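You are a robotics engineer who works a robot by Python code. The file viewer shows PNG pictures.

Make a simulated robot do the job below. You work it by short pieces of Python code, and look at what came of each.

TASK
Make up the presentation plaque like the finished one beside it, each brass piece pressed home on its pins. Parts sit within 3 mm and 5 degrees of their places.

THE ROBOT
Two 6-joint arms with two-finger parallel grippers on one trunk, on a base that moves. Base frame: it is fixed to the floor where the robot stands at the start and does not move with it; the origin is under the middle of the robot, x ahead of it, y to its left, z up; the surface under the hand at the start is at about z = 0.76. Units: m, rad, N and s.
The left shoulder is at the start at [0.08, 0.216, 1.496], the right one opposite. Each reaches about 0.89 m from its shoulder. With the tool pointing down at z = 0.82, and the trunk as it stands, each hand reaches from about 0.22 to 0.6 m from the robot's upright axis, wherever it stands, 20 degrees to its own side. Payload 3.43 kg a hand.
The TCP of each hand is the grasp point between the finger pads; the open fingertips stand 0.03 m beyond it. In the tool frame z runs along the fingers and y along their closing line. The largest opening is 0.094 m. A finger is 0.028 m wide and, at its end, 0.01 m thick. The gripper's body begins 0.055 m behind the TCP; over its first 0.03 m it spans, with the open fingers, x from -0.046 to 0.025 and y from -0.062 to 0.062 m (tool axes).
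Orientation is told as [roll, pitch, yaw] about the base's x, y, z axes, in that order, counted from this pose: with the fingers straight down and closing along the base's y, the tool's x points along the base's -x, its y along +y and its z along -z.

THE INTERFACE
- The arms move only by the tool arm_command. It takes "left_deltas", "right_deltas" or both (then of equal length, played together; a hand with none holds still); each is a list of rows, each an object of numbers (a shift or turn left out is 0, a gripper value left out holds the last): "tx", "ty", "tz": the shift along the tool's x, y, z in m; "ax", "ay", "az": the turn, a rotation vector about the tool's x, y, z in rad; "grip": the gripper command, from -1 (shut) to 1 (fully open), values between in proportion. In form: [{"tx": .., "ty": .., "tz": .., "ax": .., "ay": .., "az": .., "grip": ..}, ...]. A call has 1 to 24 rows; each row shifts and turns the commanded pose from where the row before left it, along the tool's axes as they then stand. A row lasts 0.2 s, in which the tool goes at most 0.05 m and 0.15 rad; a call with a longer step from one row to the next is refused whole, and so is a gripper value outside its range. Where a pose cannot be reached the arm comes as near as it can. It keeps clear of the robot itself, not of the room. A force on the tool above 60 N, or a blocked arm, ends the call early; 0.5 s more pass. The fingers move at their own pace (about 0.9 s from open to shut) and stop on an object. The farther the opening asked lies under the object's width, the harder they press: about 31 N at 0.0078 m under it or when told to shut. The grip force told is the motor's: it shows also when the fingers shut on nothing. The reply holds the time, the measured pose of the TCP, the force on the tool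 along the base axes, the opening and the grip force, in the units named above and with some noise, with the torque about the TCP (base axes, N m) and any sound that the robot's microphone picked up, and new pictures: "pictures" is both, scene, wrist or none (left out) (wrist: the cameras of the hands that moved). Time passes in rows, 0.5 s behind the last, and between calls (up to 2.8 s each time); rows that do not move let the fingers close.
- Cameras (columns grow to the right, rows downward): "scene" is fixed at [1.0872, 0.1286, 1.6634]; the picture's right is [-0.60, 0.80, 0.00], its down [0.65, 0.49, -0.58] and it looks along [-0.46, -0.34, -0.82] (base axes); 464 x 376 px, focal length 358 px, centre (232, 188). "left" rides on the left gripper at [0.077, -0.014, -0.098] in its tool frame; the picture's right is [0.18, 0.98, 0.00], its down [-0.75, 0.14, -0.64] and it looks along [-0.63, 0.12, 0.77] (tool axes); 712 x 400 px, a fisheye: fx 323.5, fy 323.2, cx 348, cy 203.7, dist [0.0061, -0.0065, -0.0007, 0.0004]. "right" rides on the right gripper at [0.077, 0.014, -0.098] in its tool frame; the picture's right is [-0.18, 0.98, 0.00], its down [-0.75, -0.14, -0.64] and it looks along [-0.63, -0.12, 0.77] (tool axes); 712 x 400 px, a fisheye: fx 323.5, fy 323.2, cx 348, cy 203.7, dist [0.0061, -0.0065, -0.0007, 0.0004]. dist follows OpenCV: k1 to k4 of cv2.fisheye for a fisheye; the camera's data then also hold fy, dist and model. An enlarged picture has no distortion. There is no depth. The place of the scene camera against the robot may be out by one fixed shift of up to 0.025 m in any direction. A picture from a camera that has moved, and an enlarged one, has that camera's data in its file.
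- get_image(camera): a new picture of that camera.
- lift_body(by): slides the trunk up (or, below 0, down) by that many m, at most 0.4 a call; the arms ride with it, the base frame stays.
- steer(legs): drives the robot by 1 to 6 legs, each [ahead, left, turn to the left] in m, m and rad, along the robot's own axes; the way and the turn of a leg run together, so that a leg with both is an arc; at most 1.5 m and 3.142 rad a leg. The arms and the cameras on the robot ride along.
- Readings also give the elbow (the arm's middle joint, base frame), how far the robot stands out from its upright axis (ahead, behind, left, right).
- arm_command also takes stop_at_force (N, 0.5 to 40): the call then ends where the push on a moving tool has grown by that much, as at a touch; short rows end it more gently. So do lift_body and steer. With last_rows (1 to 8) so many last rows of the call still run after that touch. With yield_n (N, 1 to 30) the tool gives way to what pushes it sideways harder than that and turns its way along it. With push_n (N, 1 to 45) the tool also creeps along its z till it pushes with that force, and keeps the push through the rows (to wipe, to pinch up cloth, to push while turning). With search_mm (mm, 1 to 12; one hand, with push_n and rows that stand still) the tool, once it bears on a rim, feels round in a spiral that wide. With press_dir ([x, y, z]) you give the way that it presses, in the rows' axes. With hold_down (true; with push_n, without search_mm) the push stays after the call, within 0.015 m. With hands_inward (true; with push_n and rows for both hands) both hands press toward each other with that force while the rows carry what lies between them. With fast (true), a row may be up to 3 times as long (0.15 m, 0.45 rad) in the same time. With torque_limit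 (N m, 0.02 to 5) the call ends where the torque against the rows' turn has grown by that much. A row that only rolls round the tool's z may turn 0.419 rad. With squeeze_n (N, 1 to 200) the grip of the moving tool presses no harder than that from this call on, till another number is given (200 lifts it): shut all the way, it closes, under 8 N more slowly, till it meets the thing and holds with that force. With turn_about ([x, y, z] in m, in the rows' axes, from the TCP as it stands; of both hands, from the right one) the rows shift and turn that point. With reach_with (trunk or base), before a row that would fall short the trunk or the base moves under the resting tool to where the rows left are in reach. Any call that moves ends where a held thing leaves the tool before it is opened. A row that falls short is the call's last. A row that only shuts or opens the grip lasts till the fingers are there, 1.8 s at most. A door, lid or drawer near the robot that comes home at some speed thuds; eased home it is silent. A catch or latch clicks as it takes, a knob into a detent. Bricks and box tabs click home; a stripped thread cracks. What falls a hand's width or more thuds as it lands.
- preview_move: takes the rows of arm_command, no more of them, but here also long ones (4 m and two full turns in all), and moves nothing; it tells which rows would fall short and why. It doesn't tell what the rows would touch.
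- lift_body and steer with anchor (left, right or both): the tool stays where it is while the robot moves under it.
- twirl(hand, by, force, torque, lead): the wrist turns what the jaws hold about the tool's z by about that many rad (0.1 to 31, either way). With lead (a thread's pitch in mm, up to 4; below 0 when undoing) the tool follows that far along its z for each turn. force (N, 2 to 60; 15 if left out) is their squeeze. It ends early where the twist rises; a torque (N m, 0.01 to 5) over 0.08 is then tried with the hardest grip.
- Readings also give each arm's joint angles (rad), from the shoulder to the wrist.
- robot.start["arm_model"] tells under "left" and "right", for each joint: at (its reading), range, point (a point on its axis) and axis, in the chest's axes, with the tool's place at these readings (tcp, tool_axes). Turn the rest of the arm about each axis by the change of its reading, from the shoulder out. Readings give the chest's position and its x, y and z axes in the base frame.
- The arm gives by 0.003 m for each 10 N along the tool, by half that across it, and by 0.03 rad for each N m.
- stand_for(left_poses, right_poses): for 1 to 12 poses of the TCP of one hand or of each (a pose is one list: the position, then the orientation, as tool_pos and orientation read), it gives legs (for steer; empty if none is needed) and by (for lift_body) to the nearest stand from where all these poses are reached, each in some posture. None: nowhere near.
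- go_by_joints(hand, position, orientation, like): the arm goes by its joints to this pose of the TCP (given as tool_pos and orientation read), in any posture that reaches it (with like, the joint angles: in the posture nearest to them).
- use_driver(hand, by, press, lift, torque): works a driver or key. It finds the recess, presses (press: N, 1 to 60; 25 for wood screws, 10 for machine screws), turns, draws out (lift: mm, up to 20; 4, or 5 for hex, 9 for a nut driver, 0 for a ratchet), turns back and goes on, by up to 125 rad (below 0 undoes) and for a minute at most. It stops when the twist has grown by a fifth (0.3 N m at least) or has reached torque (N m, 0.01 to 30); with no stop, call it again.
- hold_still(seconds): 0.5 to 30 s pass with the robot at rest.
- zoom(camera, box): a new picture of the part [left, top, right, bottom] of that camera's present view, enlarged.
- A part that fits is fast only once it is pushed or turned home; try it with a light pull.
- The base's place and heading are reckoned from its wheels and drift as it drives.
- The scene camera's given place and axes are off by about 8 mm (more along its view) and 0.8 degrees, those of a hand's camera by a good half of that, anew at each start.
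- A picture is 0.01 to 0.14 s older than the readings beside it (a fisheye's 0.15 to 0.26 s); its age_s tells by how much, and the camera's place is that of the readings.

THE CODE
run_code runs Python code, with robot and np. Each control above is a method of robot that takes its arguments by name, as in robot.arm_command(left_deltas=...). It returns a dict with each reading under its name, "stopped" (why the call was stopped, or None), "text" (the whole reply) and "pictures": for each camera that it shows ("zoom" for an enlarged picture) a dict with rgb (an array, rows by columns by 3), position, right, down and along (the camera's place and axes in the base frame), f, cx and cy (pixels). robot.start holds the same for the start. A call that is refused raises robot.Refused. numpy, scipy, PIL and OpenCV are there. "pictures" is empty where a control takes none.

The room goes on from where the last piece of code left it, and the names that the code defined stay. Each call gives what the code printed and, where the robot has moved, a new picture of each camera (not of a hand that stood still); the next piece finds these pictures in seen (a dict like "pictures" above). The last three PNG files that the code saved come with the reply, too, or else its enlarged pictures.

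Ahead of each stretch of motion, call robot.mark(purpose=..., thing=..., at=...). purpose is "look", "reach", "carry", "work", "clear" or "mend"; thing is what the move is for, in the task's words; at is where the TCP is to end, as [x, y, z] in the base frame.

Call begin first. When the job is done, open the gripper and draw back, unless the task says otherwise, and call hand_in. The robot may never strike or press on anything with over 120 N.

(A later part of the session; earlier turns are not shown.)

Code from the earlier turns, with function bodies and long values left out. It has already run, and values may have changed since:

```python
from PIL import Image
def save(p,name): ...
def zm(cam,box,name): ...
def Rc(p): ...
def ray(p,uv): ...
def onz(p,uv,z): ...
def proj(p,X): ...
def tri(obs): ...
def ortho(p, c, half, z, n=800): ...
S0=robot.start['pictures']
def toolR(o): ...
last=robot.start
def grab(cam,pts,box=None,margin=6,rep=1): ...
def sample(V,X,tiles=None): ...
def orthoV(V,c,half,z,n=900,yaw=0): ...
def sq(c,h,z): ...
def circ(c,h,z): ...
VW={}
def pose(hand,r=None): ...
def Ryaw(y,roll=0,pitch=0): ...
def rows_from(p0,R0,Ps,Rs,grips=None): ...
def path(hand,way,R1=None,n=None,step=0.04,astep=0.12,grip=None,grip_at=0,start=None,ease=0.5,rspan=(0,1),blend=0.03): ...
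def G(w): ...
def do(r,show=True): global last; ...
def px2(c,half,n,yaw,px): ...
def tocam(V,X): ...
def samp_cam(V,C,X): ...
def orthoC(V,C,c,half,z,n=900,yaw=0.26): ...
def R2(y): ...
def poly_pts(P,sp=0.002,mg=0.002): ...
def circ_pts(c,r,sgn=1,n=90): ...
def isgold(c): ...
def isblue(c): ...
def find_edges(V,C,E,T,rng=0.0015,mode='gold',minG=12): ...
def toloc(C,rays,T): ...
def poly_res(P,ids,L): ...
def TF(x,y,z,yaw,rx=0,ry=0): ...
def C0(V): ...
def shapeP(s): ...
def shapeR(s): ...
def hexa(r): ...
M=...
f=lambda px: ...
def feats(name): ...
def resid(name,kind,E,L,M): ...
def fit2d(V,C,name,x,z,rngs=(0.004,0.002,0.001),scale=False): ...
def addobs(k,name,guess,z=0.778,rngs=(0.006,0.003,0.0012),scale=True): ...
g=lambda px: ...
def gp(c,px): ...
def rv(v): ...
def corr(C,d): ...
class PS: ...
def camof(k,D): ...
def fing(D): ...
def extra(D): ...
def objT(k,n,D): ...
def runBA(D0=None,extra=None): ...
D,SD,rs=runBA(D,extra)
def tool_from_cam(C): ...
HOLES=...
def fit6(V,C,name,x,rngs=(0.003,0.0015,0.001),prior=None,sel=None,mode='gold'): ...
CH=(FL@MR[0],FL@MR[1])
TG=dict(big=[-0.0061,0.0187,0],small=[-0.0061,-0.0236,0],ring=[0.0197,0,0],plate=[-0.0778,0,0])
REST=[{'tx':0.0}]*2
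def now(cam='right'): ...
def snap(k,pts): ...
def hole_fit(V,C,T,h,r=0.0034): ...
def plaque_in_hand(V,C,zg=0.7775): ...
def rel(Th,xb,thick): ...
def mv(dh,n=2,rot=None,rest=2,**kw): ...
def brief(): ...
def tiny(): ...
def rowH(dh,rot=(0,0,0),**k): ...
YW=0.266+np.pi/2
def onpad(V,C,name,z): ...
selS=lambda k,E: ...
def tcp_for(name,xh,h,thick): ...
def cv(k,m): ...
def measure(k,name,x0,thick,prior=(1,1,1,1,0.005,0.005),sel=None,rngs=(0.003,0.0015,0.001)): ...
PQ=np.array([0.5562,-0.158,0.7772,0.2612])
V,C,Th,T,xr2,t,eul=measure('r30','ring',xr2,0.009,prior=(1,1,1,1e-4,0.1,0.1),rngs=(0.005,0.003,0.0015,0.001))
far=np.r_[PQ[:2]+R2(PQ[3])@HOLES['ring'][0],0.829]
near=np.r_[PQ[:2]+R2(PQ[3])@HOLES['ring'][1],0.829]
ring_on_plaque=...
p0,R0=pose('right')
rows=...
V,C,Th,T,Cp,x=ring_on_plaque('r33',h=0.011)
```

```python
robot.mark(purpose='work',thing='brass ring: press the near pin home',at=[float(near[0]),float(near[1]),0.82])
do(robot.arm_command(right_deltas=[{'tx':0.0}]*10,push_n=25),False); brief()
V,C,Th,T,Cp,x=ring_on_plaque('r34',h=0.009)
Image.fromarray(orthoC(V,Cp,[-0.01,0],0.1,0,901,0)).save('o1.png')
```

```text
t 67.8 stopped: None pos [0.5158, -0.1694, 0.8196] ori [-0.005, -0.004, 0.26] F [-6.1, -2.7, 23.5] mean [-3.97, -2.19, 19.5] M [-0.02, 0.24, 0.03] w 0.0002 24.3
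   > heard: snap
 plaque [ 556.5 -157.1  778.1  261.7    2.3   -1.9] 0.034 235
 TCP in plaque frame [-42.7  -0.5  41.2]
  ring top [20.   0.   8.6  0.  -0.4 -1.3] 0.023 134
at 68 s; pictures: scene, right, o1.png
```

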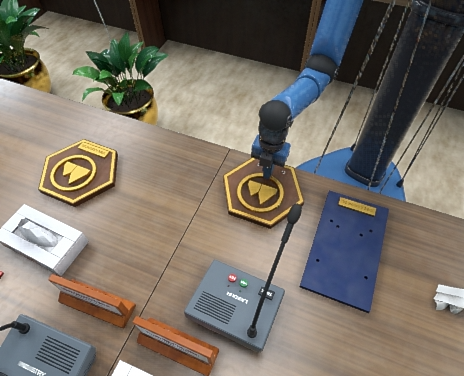

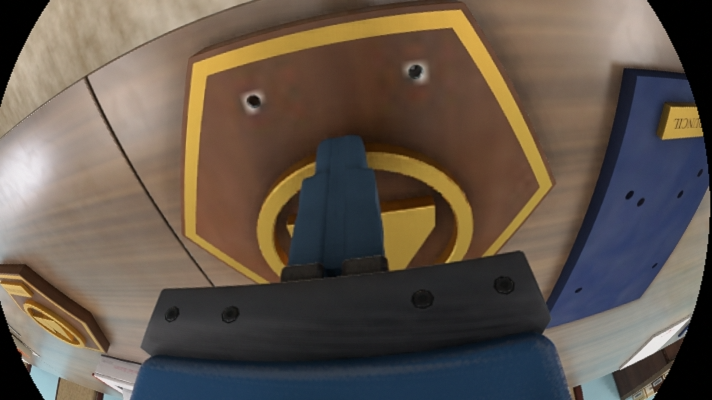

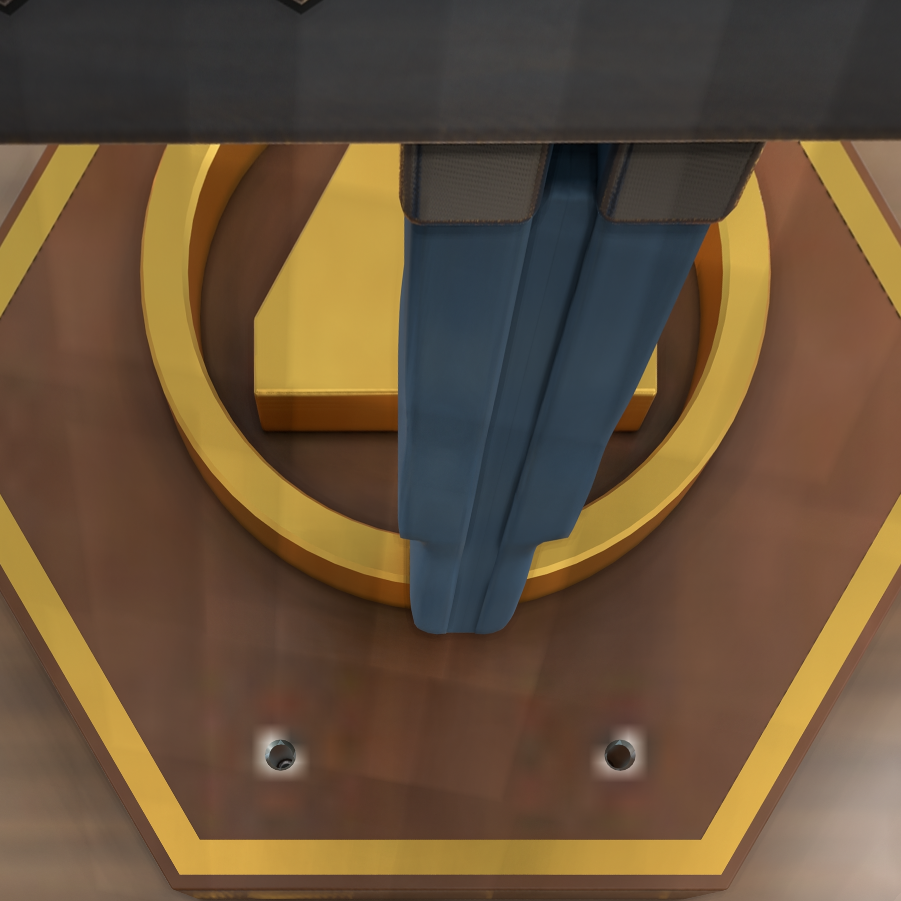

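```python
q=D['p_plate']; gpl=np.r_[q[:2],0.8045]
p0,R0=pose('right')
rows=[rowH([0.001,0,0.012]),rowH([0,0,0.010])]
rows+=path('right',[[p0[0]-0.005,p0[1]+0.02,0.843],[gpl[0]+0.005,gpl[1]-0.02,0.843],[gpl[0],gpl[1],0.825]],Ryaw(YW),n=14,start=(p0+[0,0,0.010],Ryaw(0.262)),grip=G(0.040),grip_at=2,ease=0.35,blend=0.02)+REST
print(max(np.linalg.norm([r.get('ax',0),r.get('ay',0),r.get('az',0)]) for r in rows),robot.preview_move(right_deltas=rows)['text'])
robot.mark(purpose='reach',thing='brass name plate',at=[float(v) for v in gpl])
do(robot.arm_command(right_deltas=rows),False); brief()
V,C=snap('r35',circ(gpl[:2],0.08,0.78))
Tpl,T=onpad(V,C,'plate',0.7788)
Image.fromarray(orthoC(V,C,gpl[:2],0.08,0.7788,901,0.266)).save('o1.png')
```

```text
0.13176867224202213 every row is in reach
t 71.6 stopped: None pos [0.4488, 0.0886, 0.825] ori [-0.002, 0.005, 1.839] F [-0.1, 0.0, -0.6] mean [0.59, 0.35, -0.33] M [-0.03, 0.01, 0.01] w 0.0401 0.1
plate [448.1  87.2 780.4 259.7 -35.2  -2.6] 0.075 124 in hand [ -0.5  -0.  -41.9] [  -27.4    -2.3 -1577.8]
at 72 s; pictures: scene, right, o1.png
```

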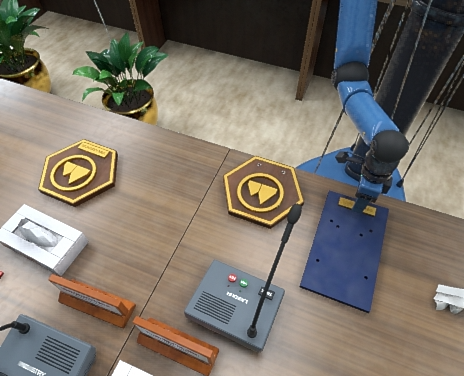

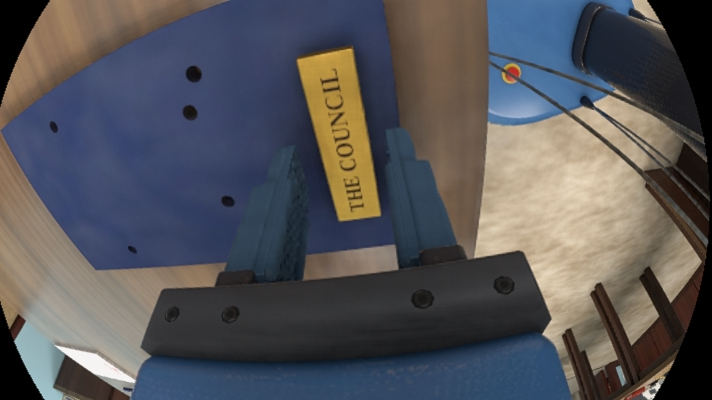

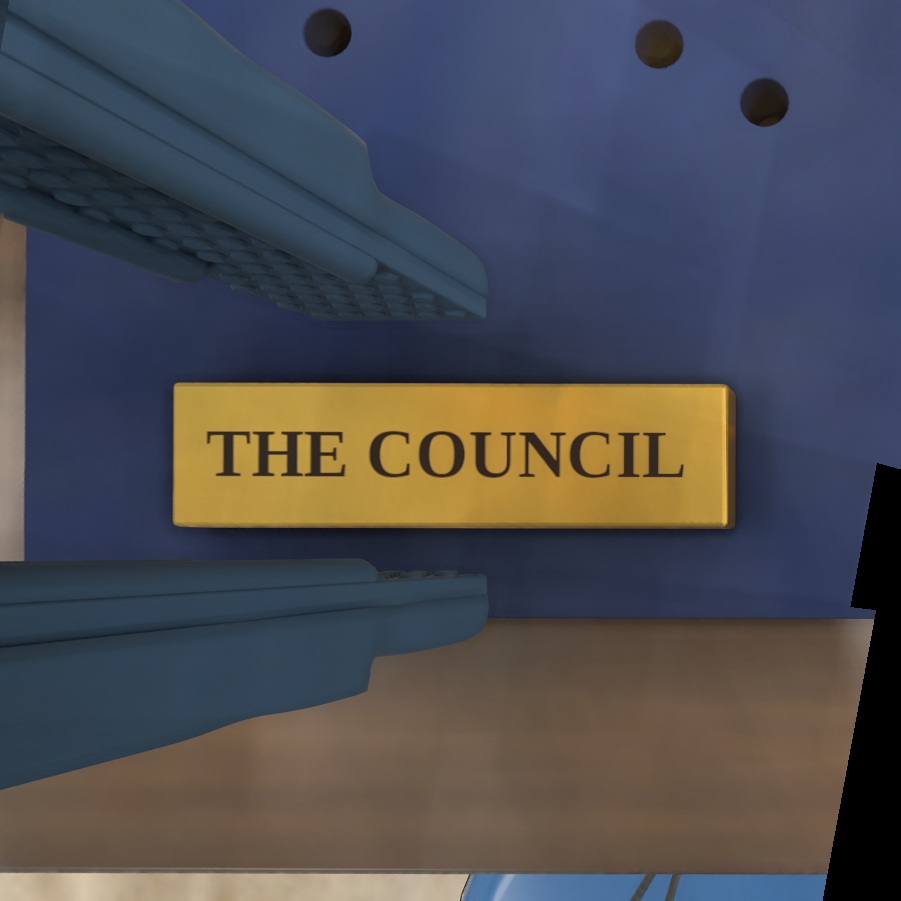

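```python
xp,sd,ob,e,n=fit6(V,CH,'plate',[0,0,-0.044,-np.pi/2,0.005,0],prior=[1,1,1,1,1e-5,1e-5]); print((xp*1e3).round(1),e,n)
dz=float(np.clip(xp[2]+0.0248,-0.021,-0.018))
rows=[rowH([xp[0],xp[1],dz*0.4]),rowH([0,0,dz*0.4]),rowH([0,0,dz*0.2])]
do(robot.arm_command(right_deltas=rows,stop_at_force=5),False); brief()
if not last['stopped']:
    do(robot.arm_command(right_deltas=[{'grip':-1}]),False); brief()
V,C=snap('r36',circ(gpl[:2],0.08,0.78))
Image.fromarray(orthoC(V,CH,[0,0],0.06,-0.025,1001,-np.pi/2)).save('o1.png')
```

```text
[   -0.2     0.    -41.4 -1574.5     5.     -0. ] 0.017 112
t 72.7 stopped: None pos [0.4502, 0.0881, 0.8086] ori [-0.002, 0.005, 1.836] F [-0.5, -0.4, -0.1] mean None M [-0.04, 0.0, 0.0] w 0.0401 0.0
t 73.4 stopped: None pos [0.4501, 0.0884, 0.8076] ori [-0.002, 0.005, 1.836] F [-0.4, -0.1, 0.7] mean [-0.54, -0.2, 0.35] M [-0.06, -0.05, -0.05] w 0.0256 30.8
at 73 s; pictures: scene, right, o1.png
```

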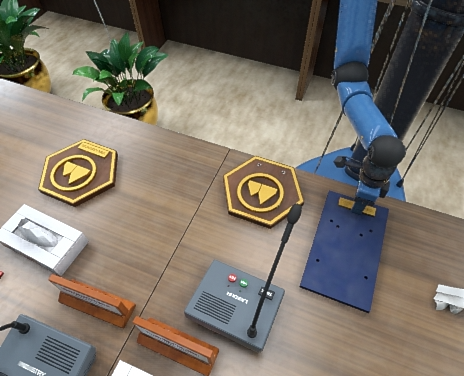

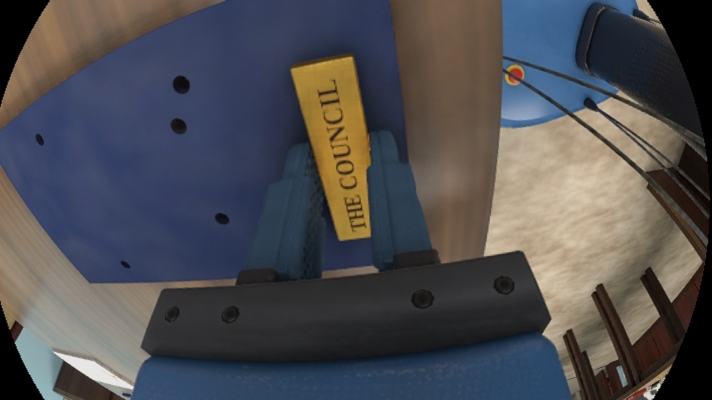

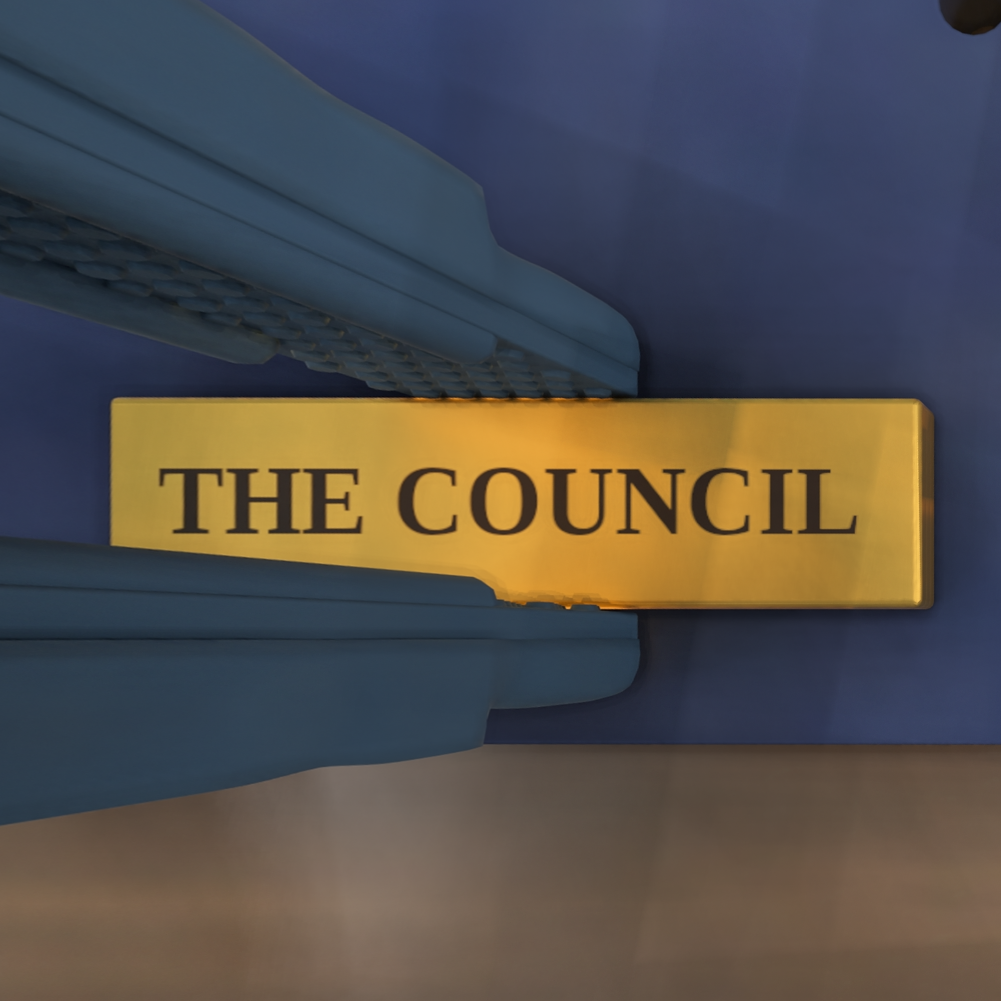

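```python
M['plate']=[0.0993,0.0257]
def selP(k,E): return ~(((E[:,4]==0)&(E[:,1]>-0.02))|((E[:,4]==2)&(np.abs(E[:,1])<0.016))|((E[:,4]==3)&(E[:,0]<-0.004)))
xp,sd,ob,e,n=fit6(V,CH,'plate',[0,0,-0.0277,-np.pi/2,0,0],prior=[1,1,1,1,3e-4,3e-4],sel=selP); print((xp*1e3).round(1),e,n)
PQ=np.array([0.5562,-0.158,0.7778,0.2614]); TG['plate']=[-0.0777,0,0]
tgt,yw=tcp_for('plate',xp,0.0125,0.0072); print(tgt,yw)
p0,R0=pose('right')
rows=[rowH([0,0,0.003]),rowH([0,0,0.006]),rowH([0,0,0.008])]
rows+=path('right',[[p0[0]+0.002,p0[1]-0.005,0.838],[tgt[0]-0.002,tgt[1]+0.02,0.836],tgt],Ryaw(yw),n=11,start=(p0+[0,0,0.017],R0),blend=0.02,ease=0.7)+REST
print(robot.preview_move(right_deltas=rows)['text'])
robot.mark(purpose='carry',thing='brass name plate',at=[float(tgt[0]),float(tgt[1]),float(tgt[2]-0.0125)])
do(robot.arm_command(right_deltas=rows),False); brief()
V,C,Th,T,xp2,t,eul=measure('r37','plate',xp,0.0072,prior=(1,1,1,1,0.001,0.001),sel=selP)
Image.fromarray(orthoC(V,C,T[1][:2]+R2(0.261)@[-0.05,0],0.09,T[1][2],901,0.261)).save('o1.png')
VW['s_pad3']=grab('scene',circ([0.47,0.1],0.09,0.80))
Image.fromarray(orthoC(VW['s_pad3'],corr(C0(VW['s_pad3']),D['m_scene']),D['p_plate'][:2]+R2(0.266)@[0.03,0],0.08,0.773,801,0.266)).save('o2.png')
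```

```text
[   -0.     -0.1   -27.7 -1572.9    -0.1    -0. ] 0.03 71
[ 0.48108136 -0.17807041  0.825227  ] 1.834316277606825
every row is in reach
t 76.7 stopped: None pos [0.4815, -0.179, 0.8252] ori [-0.003, -0.002, 1.839] F [-0.4, -0.2, -1.2] mean [0.18, -0.37, -2.05] M [0.02, -0.01, 0.02] w 0.0254 30.9
 plaque [ 554.5 -157.1  777.4  262.3   -2.8    0.2] 0.032 249
 in hand [   -0.1     0.1   -27.4 -1573.2    -7.1    -0.1] 0.018 69
 piece bottom in plaque frame [-77.47  -2.15  11.73] [-5.  -3.2  2.8] target [-0.0777, 0, 0]
at 77 s; pictures: scene, right, o1.png, o2.png
```

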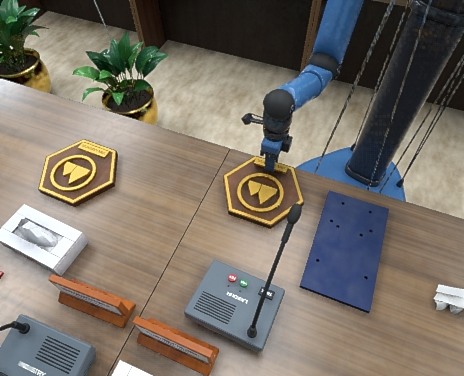

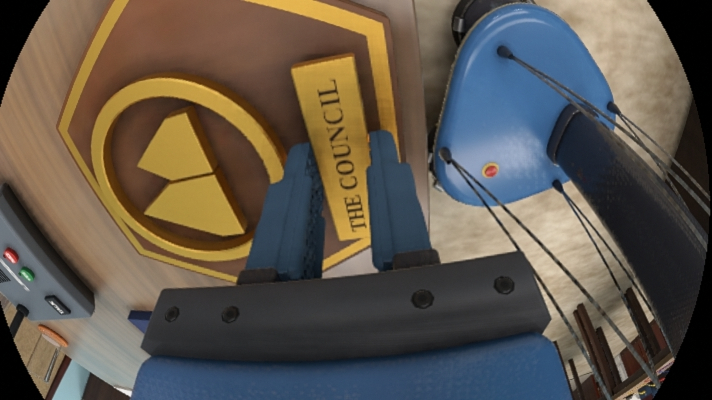

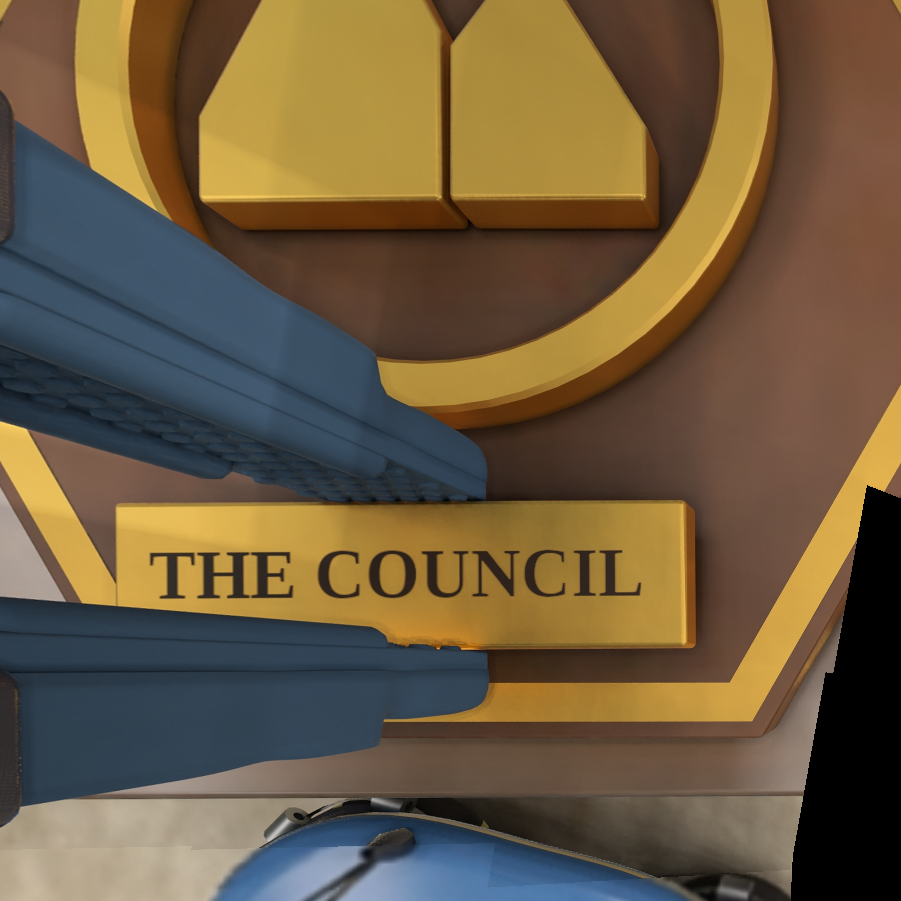

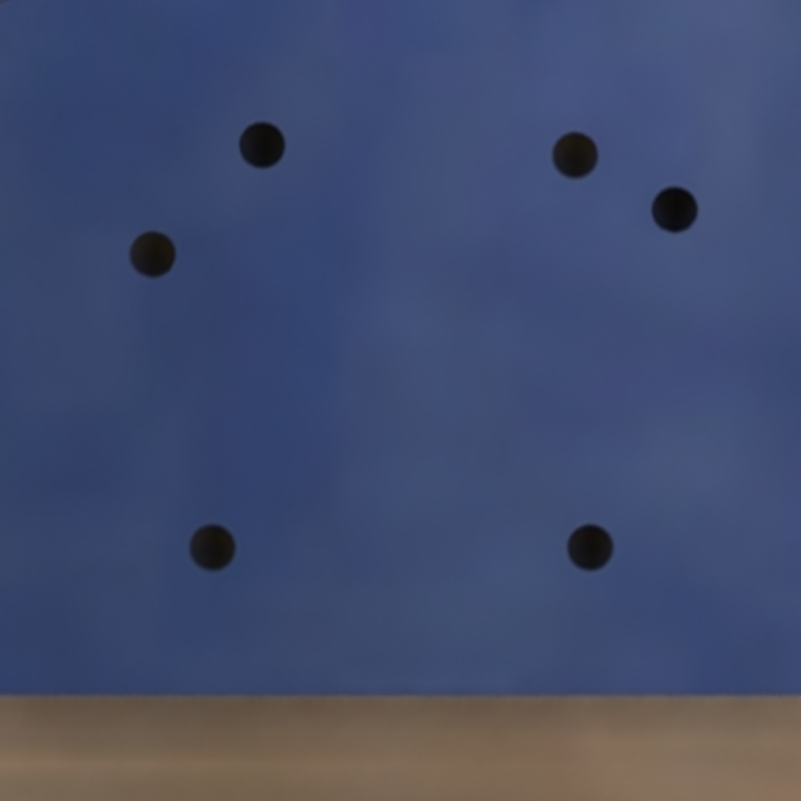

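```python
mv(Th[0]@np.array([-0.0002,0.0015,-0.002]),n=1,rot=[0,0,-0.002])
V,C,Th,T,xp2,t,eul=measure('r38','plate',xp,0.0072,prior=(1,1,1,1,0.001,0.001),sel=selP); tiny()
```

```text
t 77.4 stopped: None pos [0.4805, -0.178, 0.8227] ori [-0.001, -0.002, 1.839] F [0.2, -0.1, -1.7] mean [0.06, -0.31, -1.39] M [0.02, -0.01, 0.01] w 0.0254 30.9
 plaque [ 554.3 -156.5  777.6  262.5   -0.4   -0.1] 0.027 245
 in hand [   -0.1     0.1   -27.4 -1573.6    -6.8    -0.1] 0.018 71
 piece bottom in plaque frame [-78.    -0.7    9.69] [-7.3 -3.3  2.4] target [-0.0777, 0, 0]
at 77 s; pictures: scene, t.png
```

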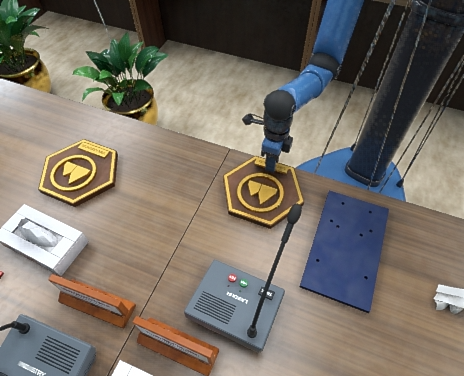

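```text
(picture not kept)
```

```python
rows=[rowH([0.0006,-0.0003,-0.001])]+[rowH([0,0,-0.0015])]*5
do(robot.arm_command(right_deltas=rows,stop_at_force=4),False); brief()
V,C,Th,T,xp2,t,eul=measure('r39','plate',xp,0.0072,prior=(1,1,1,1,0.001,0.001),sel=selP); tiny()
if abs(t[0]+0.0777)<0.0008 and abs(t[1])<0.0008:
    robot.mark(purpose='work',thing='brass name plate: press onto its pins',at=[0.4805,-0.178,0.8125])
    do(robot.arm_command(right_deltas=[{'tx':0.0}]*11,push_n=23),False); brief()
    V,C,Th,T,xp2,t,eul=measure('r40','plate',xp,0.0072,prior=(1,1,1,1,0.002,0.002),sel=selP)
    Image.fromarray(orthoC(V,C,T[1][:2]+R2(0.261)@[-0.05,0],0.09,T[1][2],901,0.261)).save('o1.png')
```

```text
t 78.7 stopped: stopped in row 4 (right hand): the force on the tool changed by as much as was asked; the commanded pose now lies on the row's line, as far along as the tool got pos [0.4812, -0.178, 0.8208] ori [0.001, 0.001, 1.834] F [-0.8, 0.0, -1.6] mean None M [-0.06, 0.06, -0.06] w 0.0254 31.4
   > stopped in row 4 (right hand): the force on the tool changed by as much as was asked; the commanded pose now lies on the row's line, as far along as the tool got
 plaque [ 555.7 -158.7  777.1  262.     1.2   -0.3] 0.026 245
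 in hand [   -0.1     0.1   -27.4 -1573.6    -6.8    -0.1] 0.011 70
 piece bottom in plaque frame [-77.76   0.18   7.45] [-10.1   0.7  -2.8] target [-0.0777, 0, 0]
t 81.0 stopped: None pos [0.4798, -0.1769, 0.8136] ori [-0.005, 0.005, 1.833] F [-5.5, -5.7, 20.8] mean [-3.75, -3.99, 15.76] M [-0.25, 0.14, 0.03] w 0.0254 31.0
   > heard: snap
 plaque [ 555.9 -158.1  778.6  261.8    0.5    1. ] 0.031 237
 in hand [   -0.1     0.1   -27.4 -1572.7    -8.     -0.4] 0.012 71
 piece bottom in plaque frame [-77.76  -0.01   0.54] [-12.   -5.3  -2.6] target [-0.0777, 0, 0]
at 81 s; pictures: scene, right, t.png, o1.png
```

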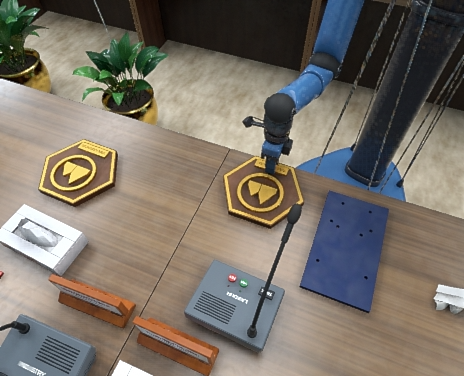

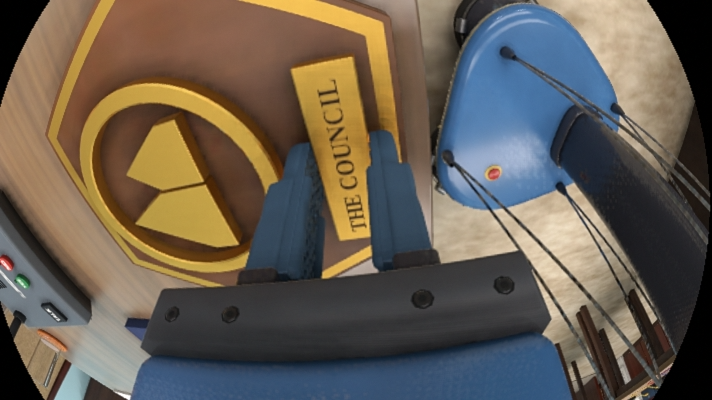

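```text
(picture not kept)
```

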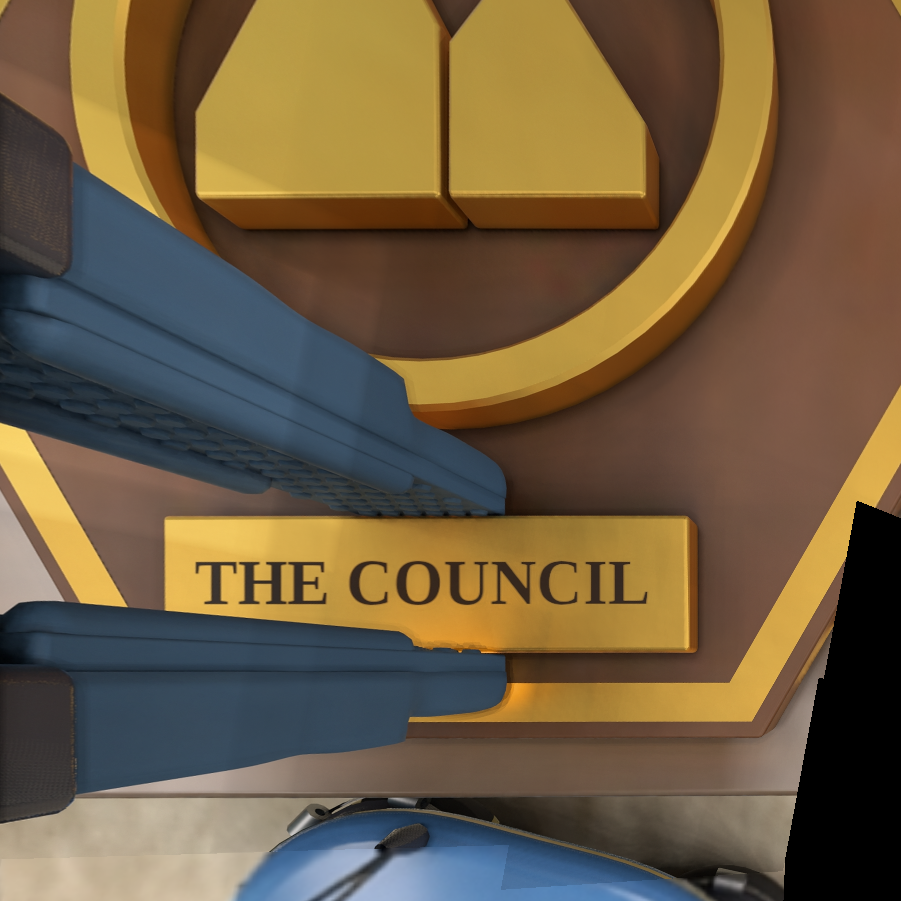

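```python
robot.mark(purpose='work',thing='brass name plate: light pull to check the fit',at=[0.4805,-0.178,0.814])
mv([0,0,0.0125],n=5,rest=3)
V,C,Th,T,xp2,t,eul=measure('r41','plate',xp,0.0072,prior=(1,1,1,1,0.002,0.002),sel=selP); tiny()
```

```text
t 82.7 stopped: None pos [0.4808, -0.1761, 0.8131] ori [-0.001, -0.002, 1.829] F [-0.9, -0.9, -6.7] mean [-1.41, -1.16, -7.44] M [-0.2, -0.02, -0.15] w 0.0254 31.5
 plaque [ 556.6 -156.9  777.2  257.     0.3    1.5] 0.029 239
 in hand [   -0.1     0.1   -27.5 -1572.1    -6.6    -0.3] 0.01 70
 piece bottom in plaque frame [-77.77   0.01   0.55] [-7.5 -2.7 -1.5] target [-0.0777, 0, 0]
at 83 s; pictures: scene, t.png
```

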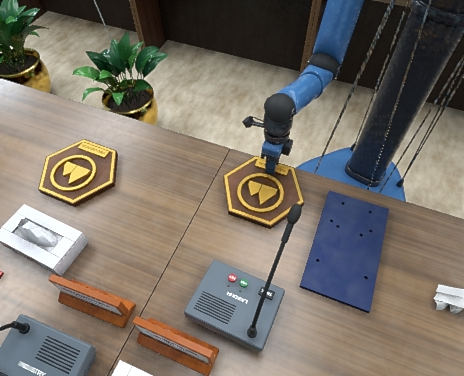

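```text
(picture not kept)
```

```python
robot.mark(purpose='clear',thing='presentation plaque',at=[0.48,-0.177,1.035])
do(robot.arm_command(right_deltas=[rowH([0,0,-0.002]),{'grip':G(0.034)},rowH([0,0,0.010]),rowH([0,0,0.012]),rowH([0,0,0.003],grip=1)]),False); brief()
do(robot.lift_body(by=0.2),False); brief()
do(robot.hold_still(seconds=0.5),False); brief()
q=D['p_hex']; V,C=snap('r42',circ(q[:2],0.135,0.78))
Th,T=plaque_in_hand(V,C); Cp=(T[0].T@(C[0]-T[1]),T[0].T@C[1])
VW['s_end']=grab('scene',circ([0.55,-0.16],0.135,0.81)); Cs=corr(C0(VW['s_end']),D['m_scene'])
xh,sd,ob,e,n=fit6(VW['s_end'],Cs,'hex',[T[1][0],T[1][1],0.7787,0.258,0,0],rngs=(0.004,0.002,0.001),prior=[1,1,1e-5,1,1e-5,1e-5]); print('scene hex',xh*1e3,e,n)
Ts=TF(*xh); Csp=(Ts[0].T@(Cs[0]-Ts[1]),Ts[0].T@Cs[1])
Tf=TF(*D['f_hex'][:2],D['z'][1],D['f_hex'][2]); Cf=camof('s_fin',D); Cfp=(Tf[0].T@(Cf[0]-Tf[1]),Tf[0].T@Cf[1])
for nme in ['big','small','ring','plate']:
    h=0.0074 if nme=='plate' else 0.0086
    pr=[1,1,1e-6,1 if nme!='ring' else 1e-4,1e-5,1e-5]
    for lab,VV,CC in [('hand ',V,Cp),('scene',VW['s_end'],Csp),('model',VW['s_fin'],Cfp)]:
        x,sd,ob,e,n=fit6(VV,CC,nme,[*TG[nme][:2],h,0,0,0],prior=pr,rngs=(0.002,0.001)); print(nme,lab,(x[:2]*1e3).round(1),'deg',round(np.degrees(x[3]),2),e,n)
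Image.fromarray(np.hstack([orthoC(VW['s_fin'],Cfp,[0,0],0.135,0.008,700,0),orthoC(VW['s_end'],Csp,[0,0],0.135,0.008,700,0)])).save('o1.png')
Image.fromarray(orthoC(V,Cp,[0,0],0.135,0.008,900,0)).save('o2.png')
s1=robot.get_image(camera='scene')['pictures']['scene']['rgb']; Image.fromarray(np.hstack([S0['scene']['rgb'],s1])).resize((1392,564)).save('o3.png')
```

```text
t 84.7 stopped: None pos [0.4821, -0.1766, 0.8405] ori [-0.004, 0.0, 1.841] F [0.4, -0.2, 0.2] mean None M [0.01, 0.0, -0.02] w 0.0938 0.1
t 87.7 stopped: None pos [0.4795, -0.1753, 1.0376] ori [-0.004, 0.0, 1.841] F [-0.3, -0.6, -0.6] mean None M [0.02, -0.01, -0.02] w 0.0938 0.1
t 88.2 stopped: None pos [0.4792, -0.1754, 1.038] ori [-0.004, 0.0, 1.841] F [-0.2, -0.4, 0.1] mean [-0.34, -0.05, -0.26] M [0.0, 0.0, -0.01] w 0.0938 0.1
 plaque [ 555.7 -155.9  780.2  259.    -0.1    0.1] 0.022 268
scene hex [ 556.14630611 -155.99591751  778.69804828  259.36930596   -0.00006901   -0.00052611] 0.041 320
big hand  [-5.4 19.1] deg -0.09 0.155 121
big scene [-6.4 19.1] deg -0.2 0.098 121
big model [-6.  18.5] deg 0.19 0.078 121
small hand  [ -5.6 -23.6] deg -0.2 0.061 91
small scene [ -6.2 -23.9] deg 0.23 0.056 91
small model [ -6.1 -24. ] deg 0.26 0.08 91
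ring hand  [20.  -0.1] deg 0.0 0.057 243
ring scene [20.1 -0. ] deg -0.0 0.076 243
ring model [19.8 -0.1] deg -0.0 0.075 245
plate hand  [-77.6   0.1] deg 0.05 0.061 124
plate scene [-77.    0.2] deg -0.0 0.142 124
plate model [-77.3   0.2] deg 0.04 0.105 124
at 88 s; pictures: scene, right, left, o1.png, o2.png, o3.png
```

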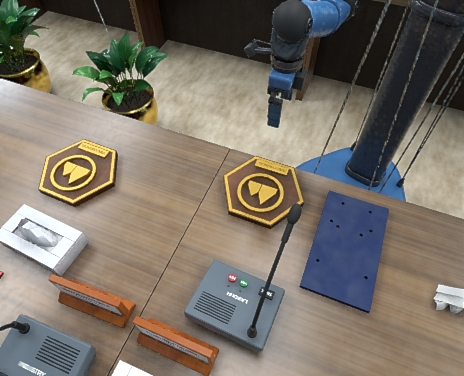

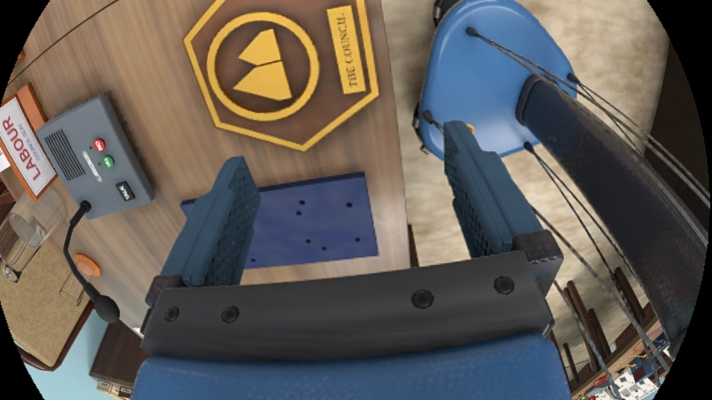

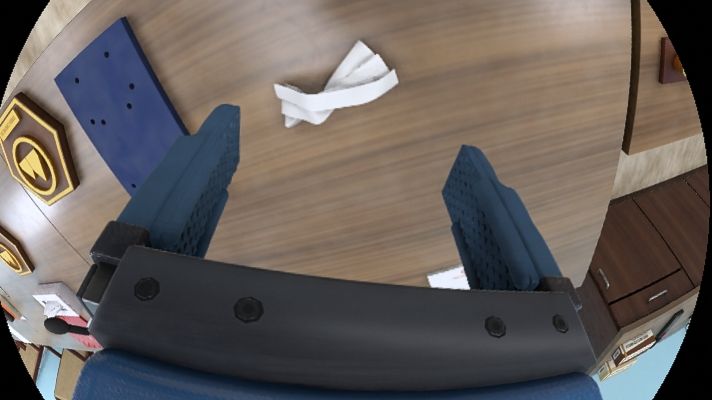

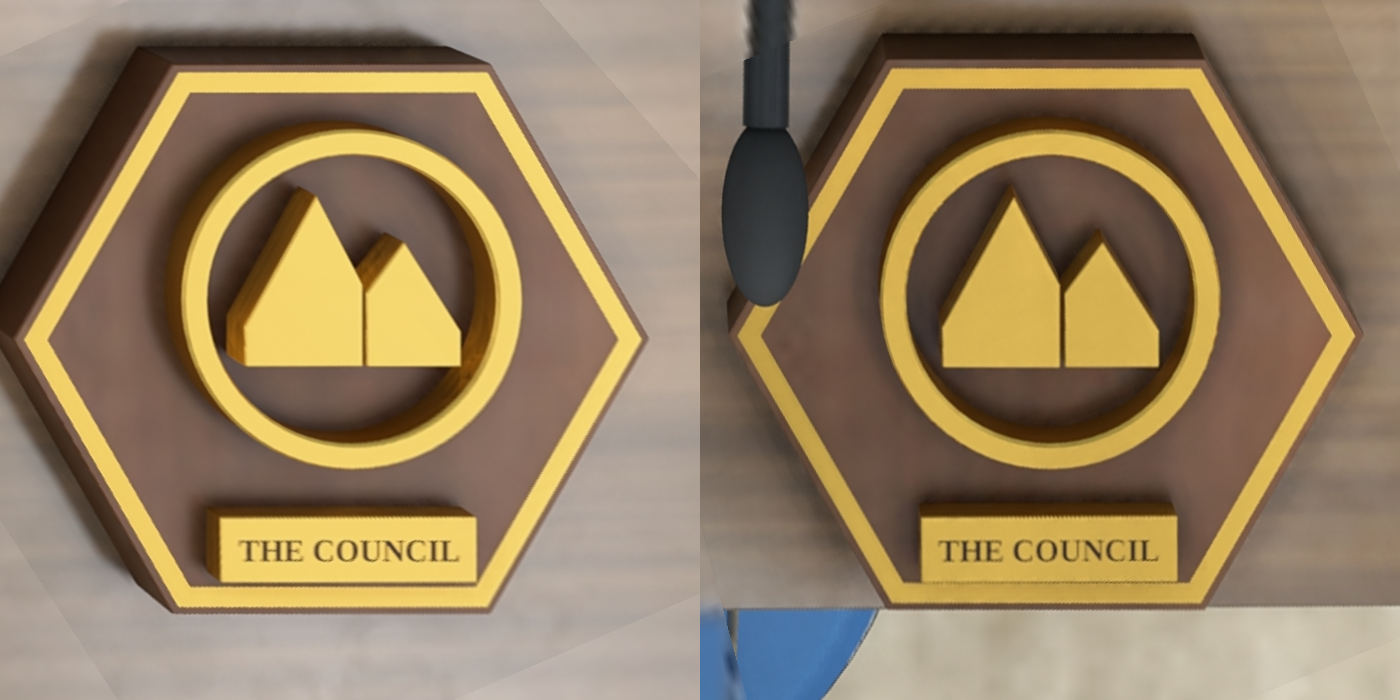

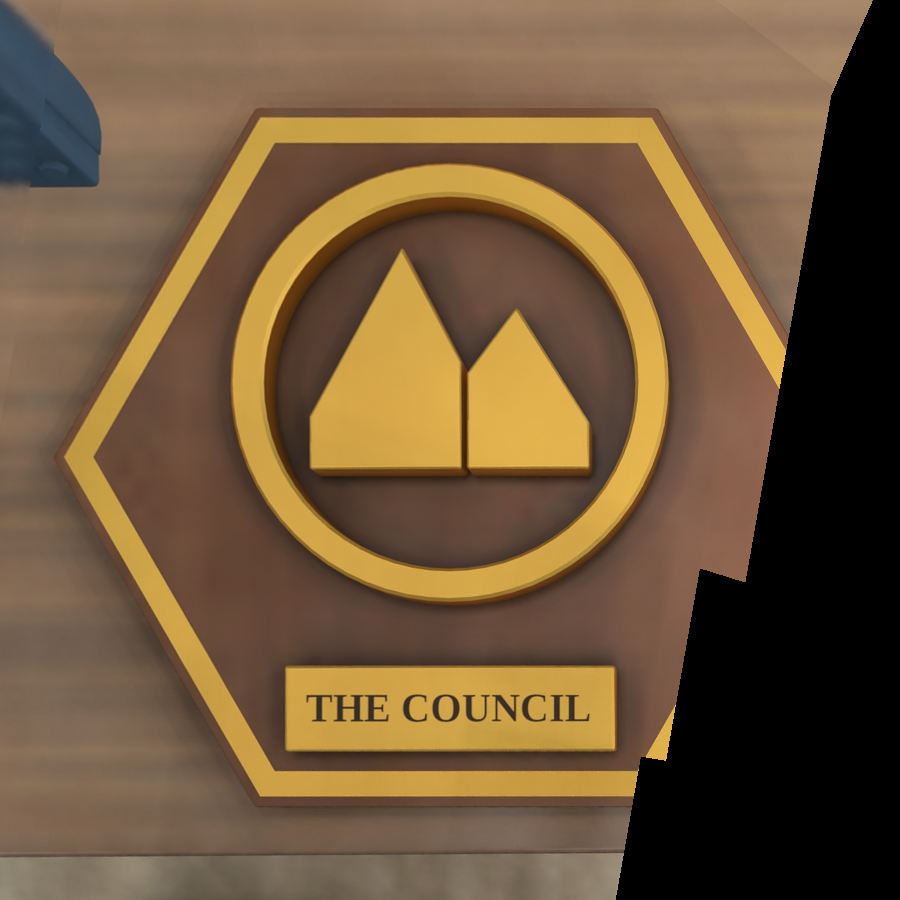

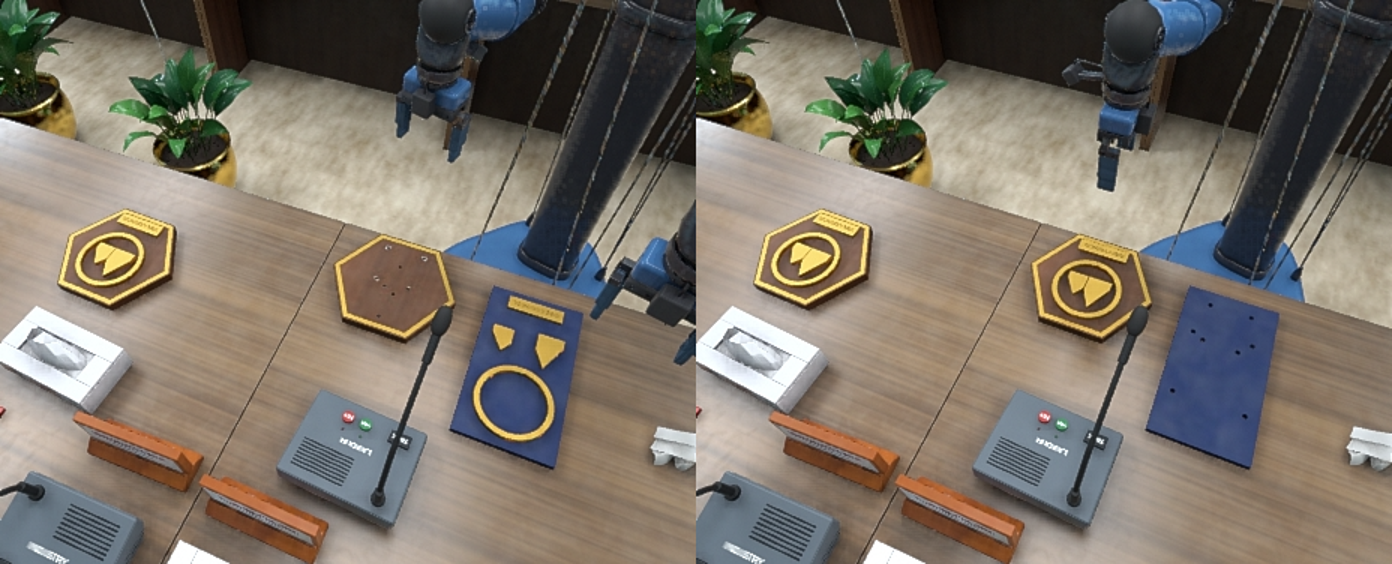

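Request:
hand_in()

```text
Handed in.
```

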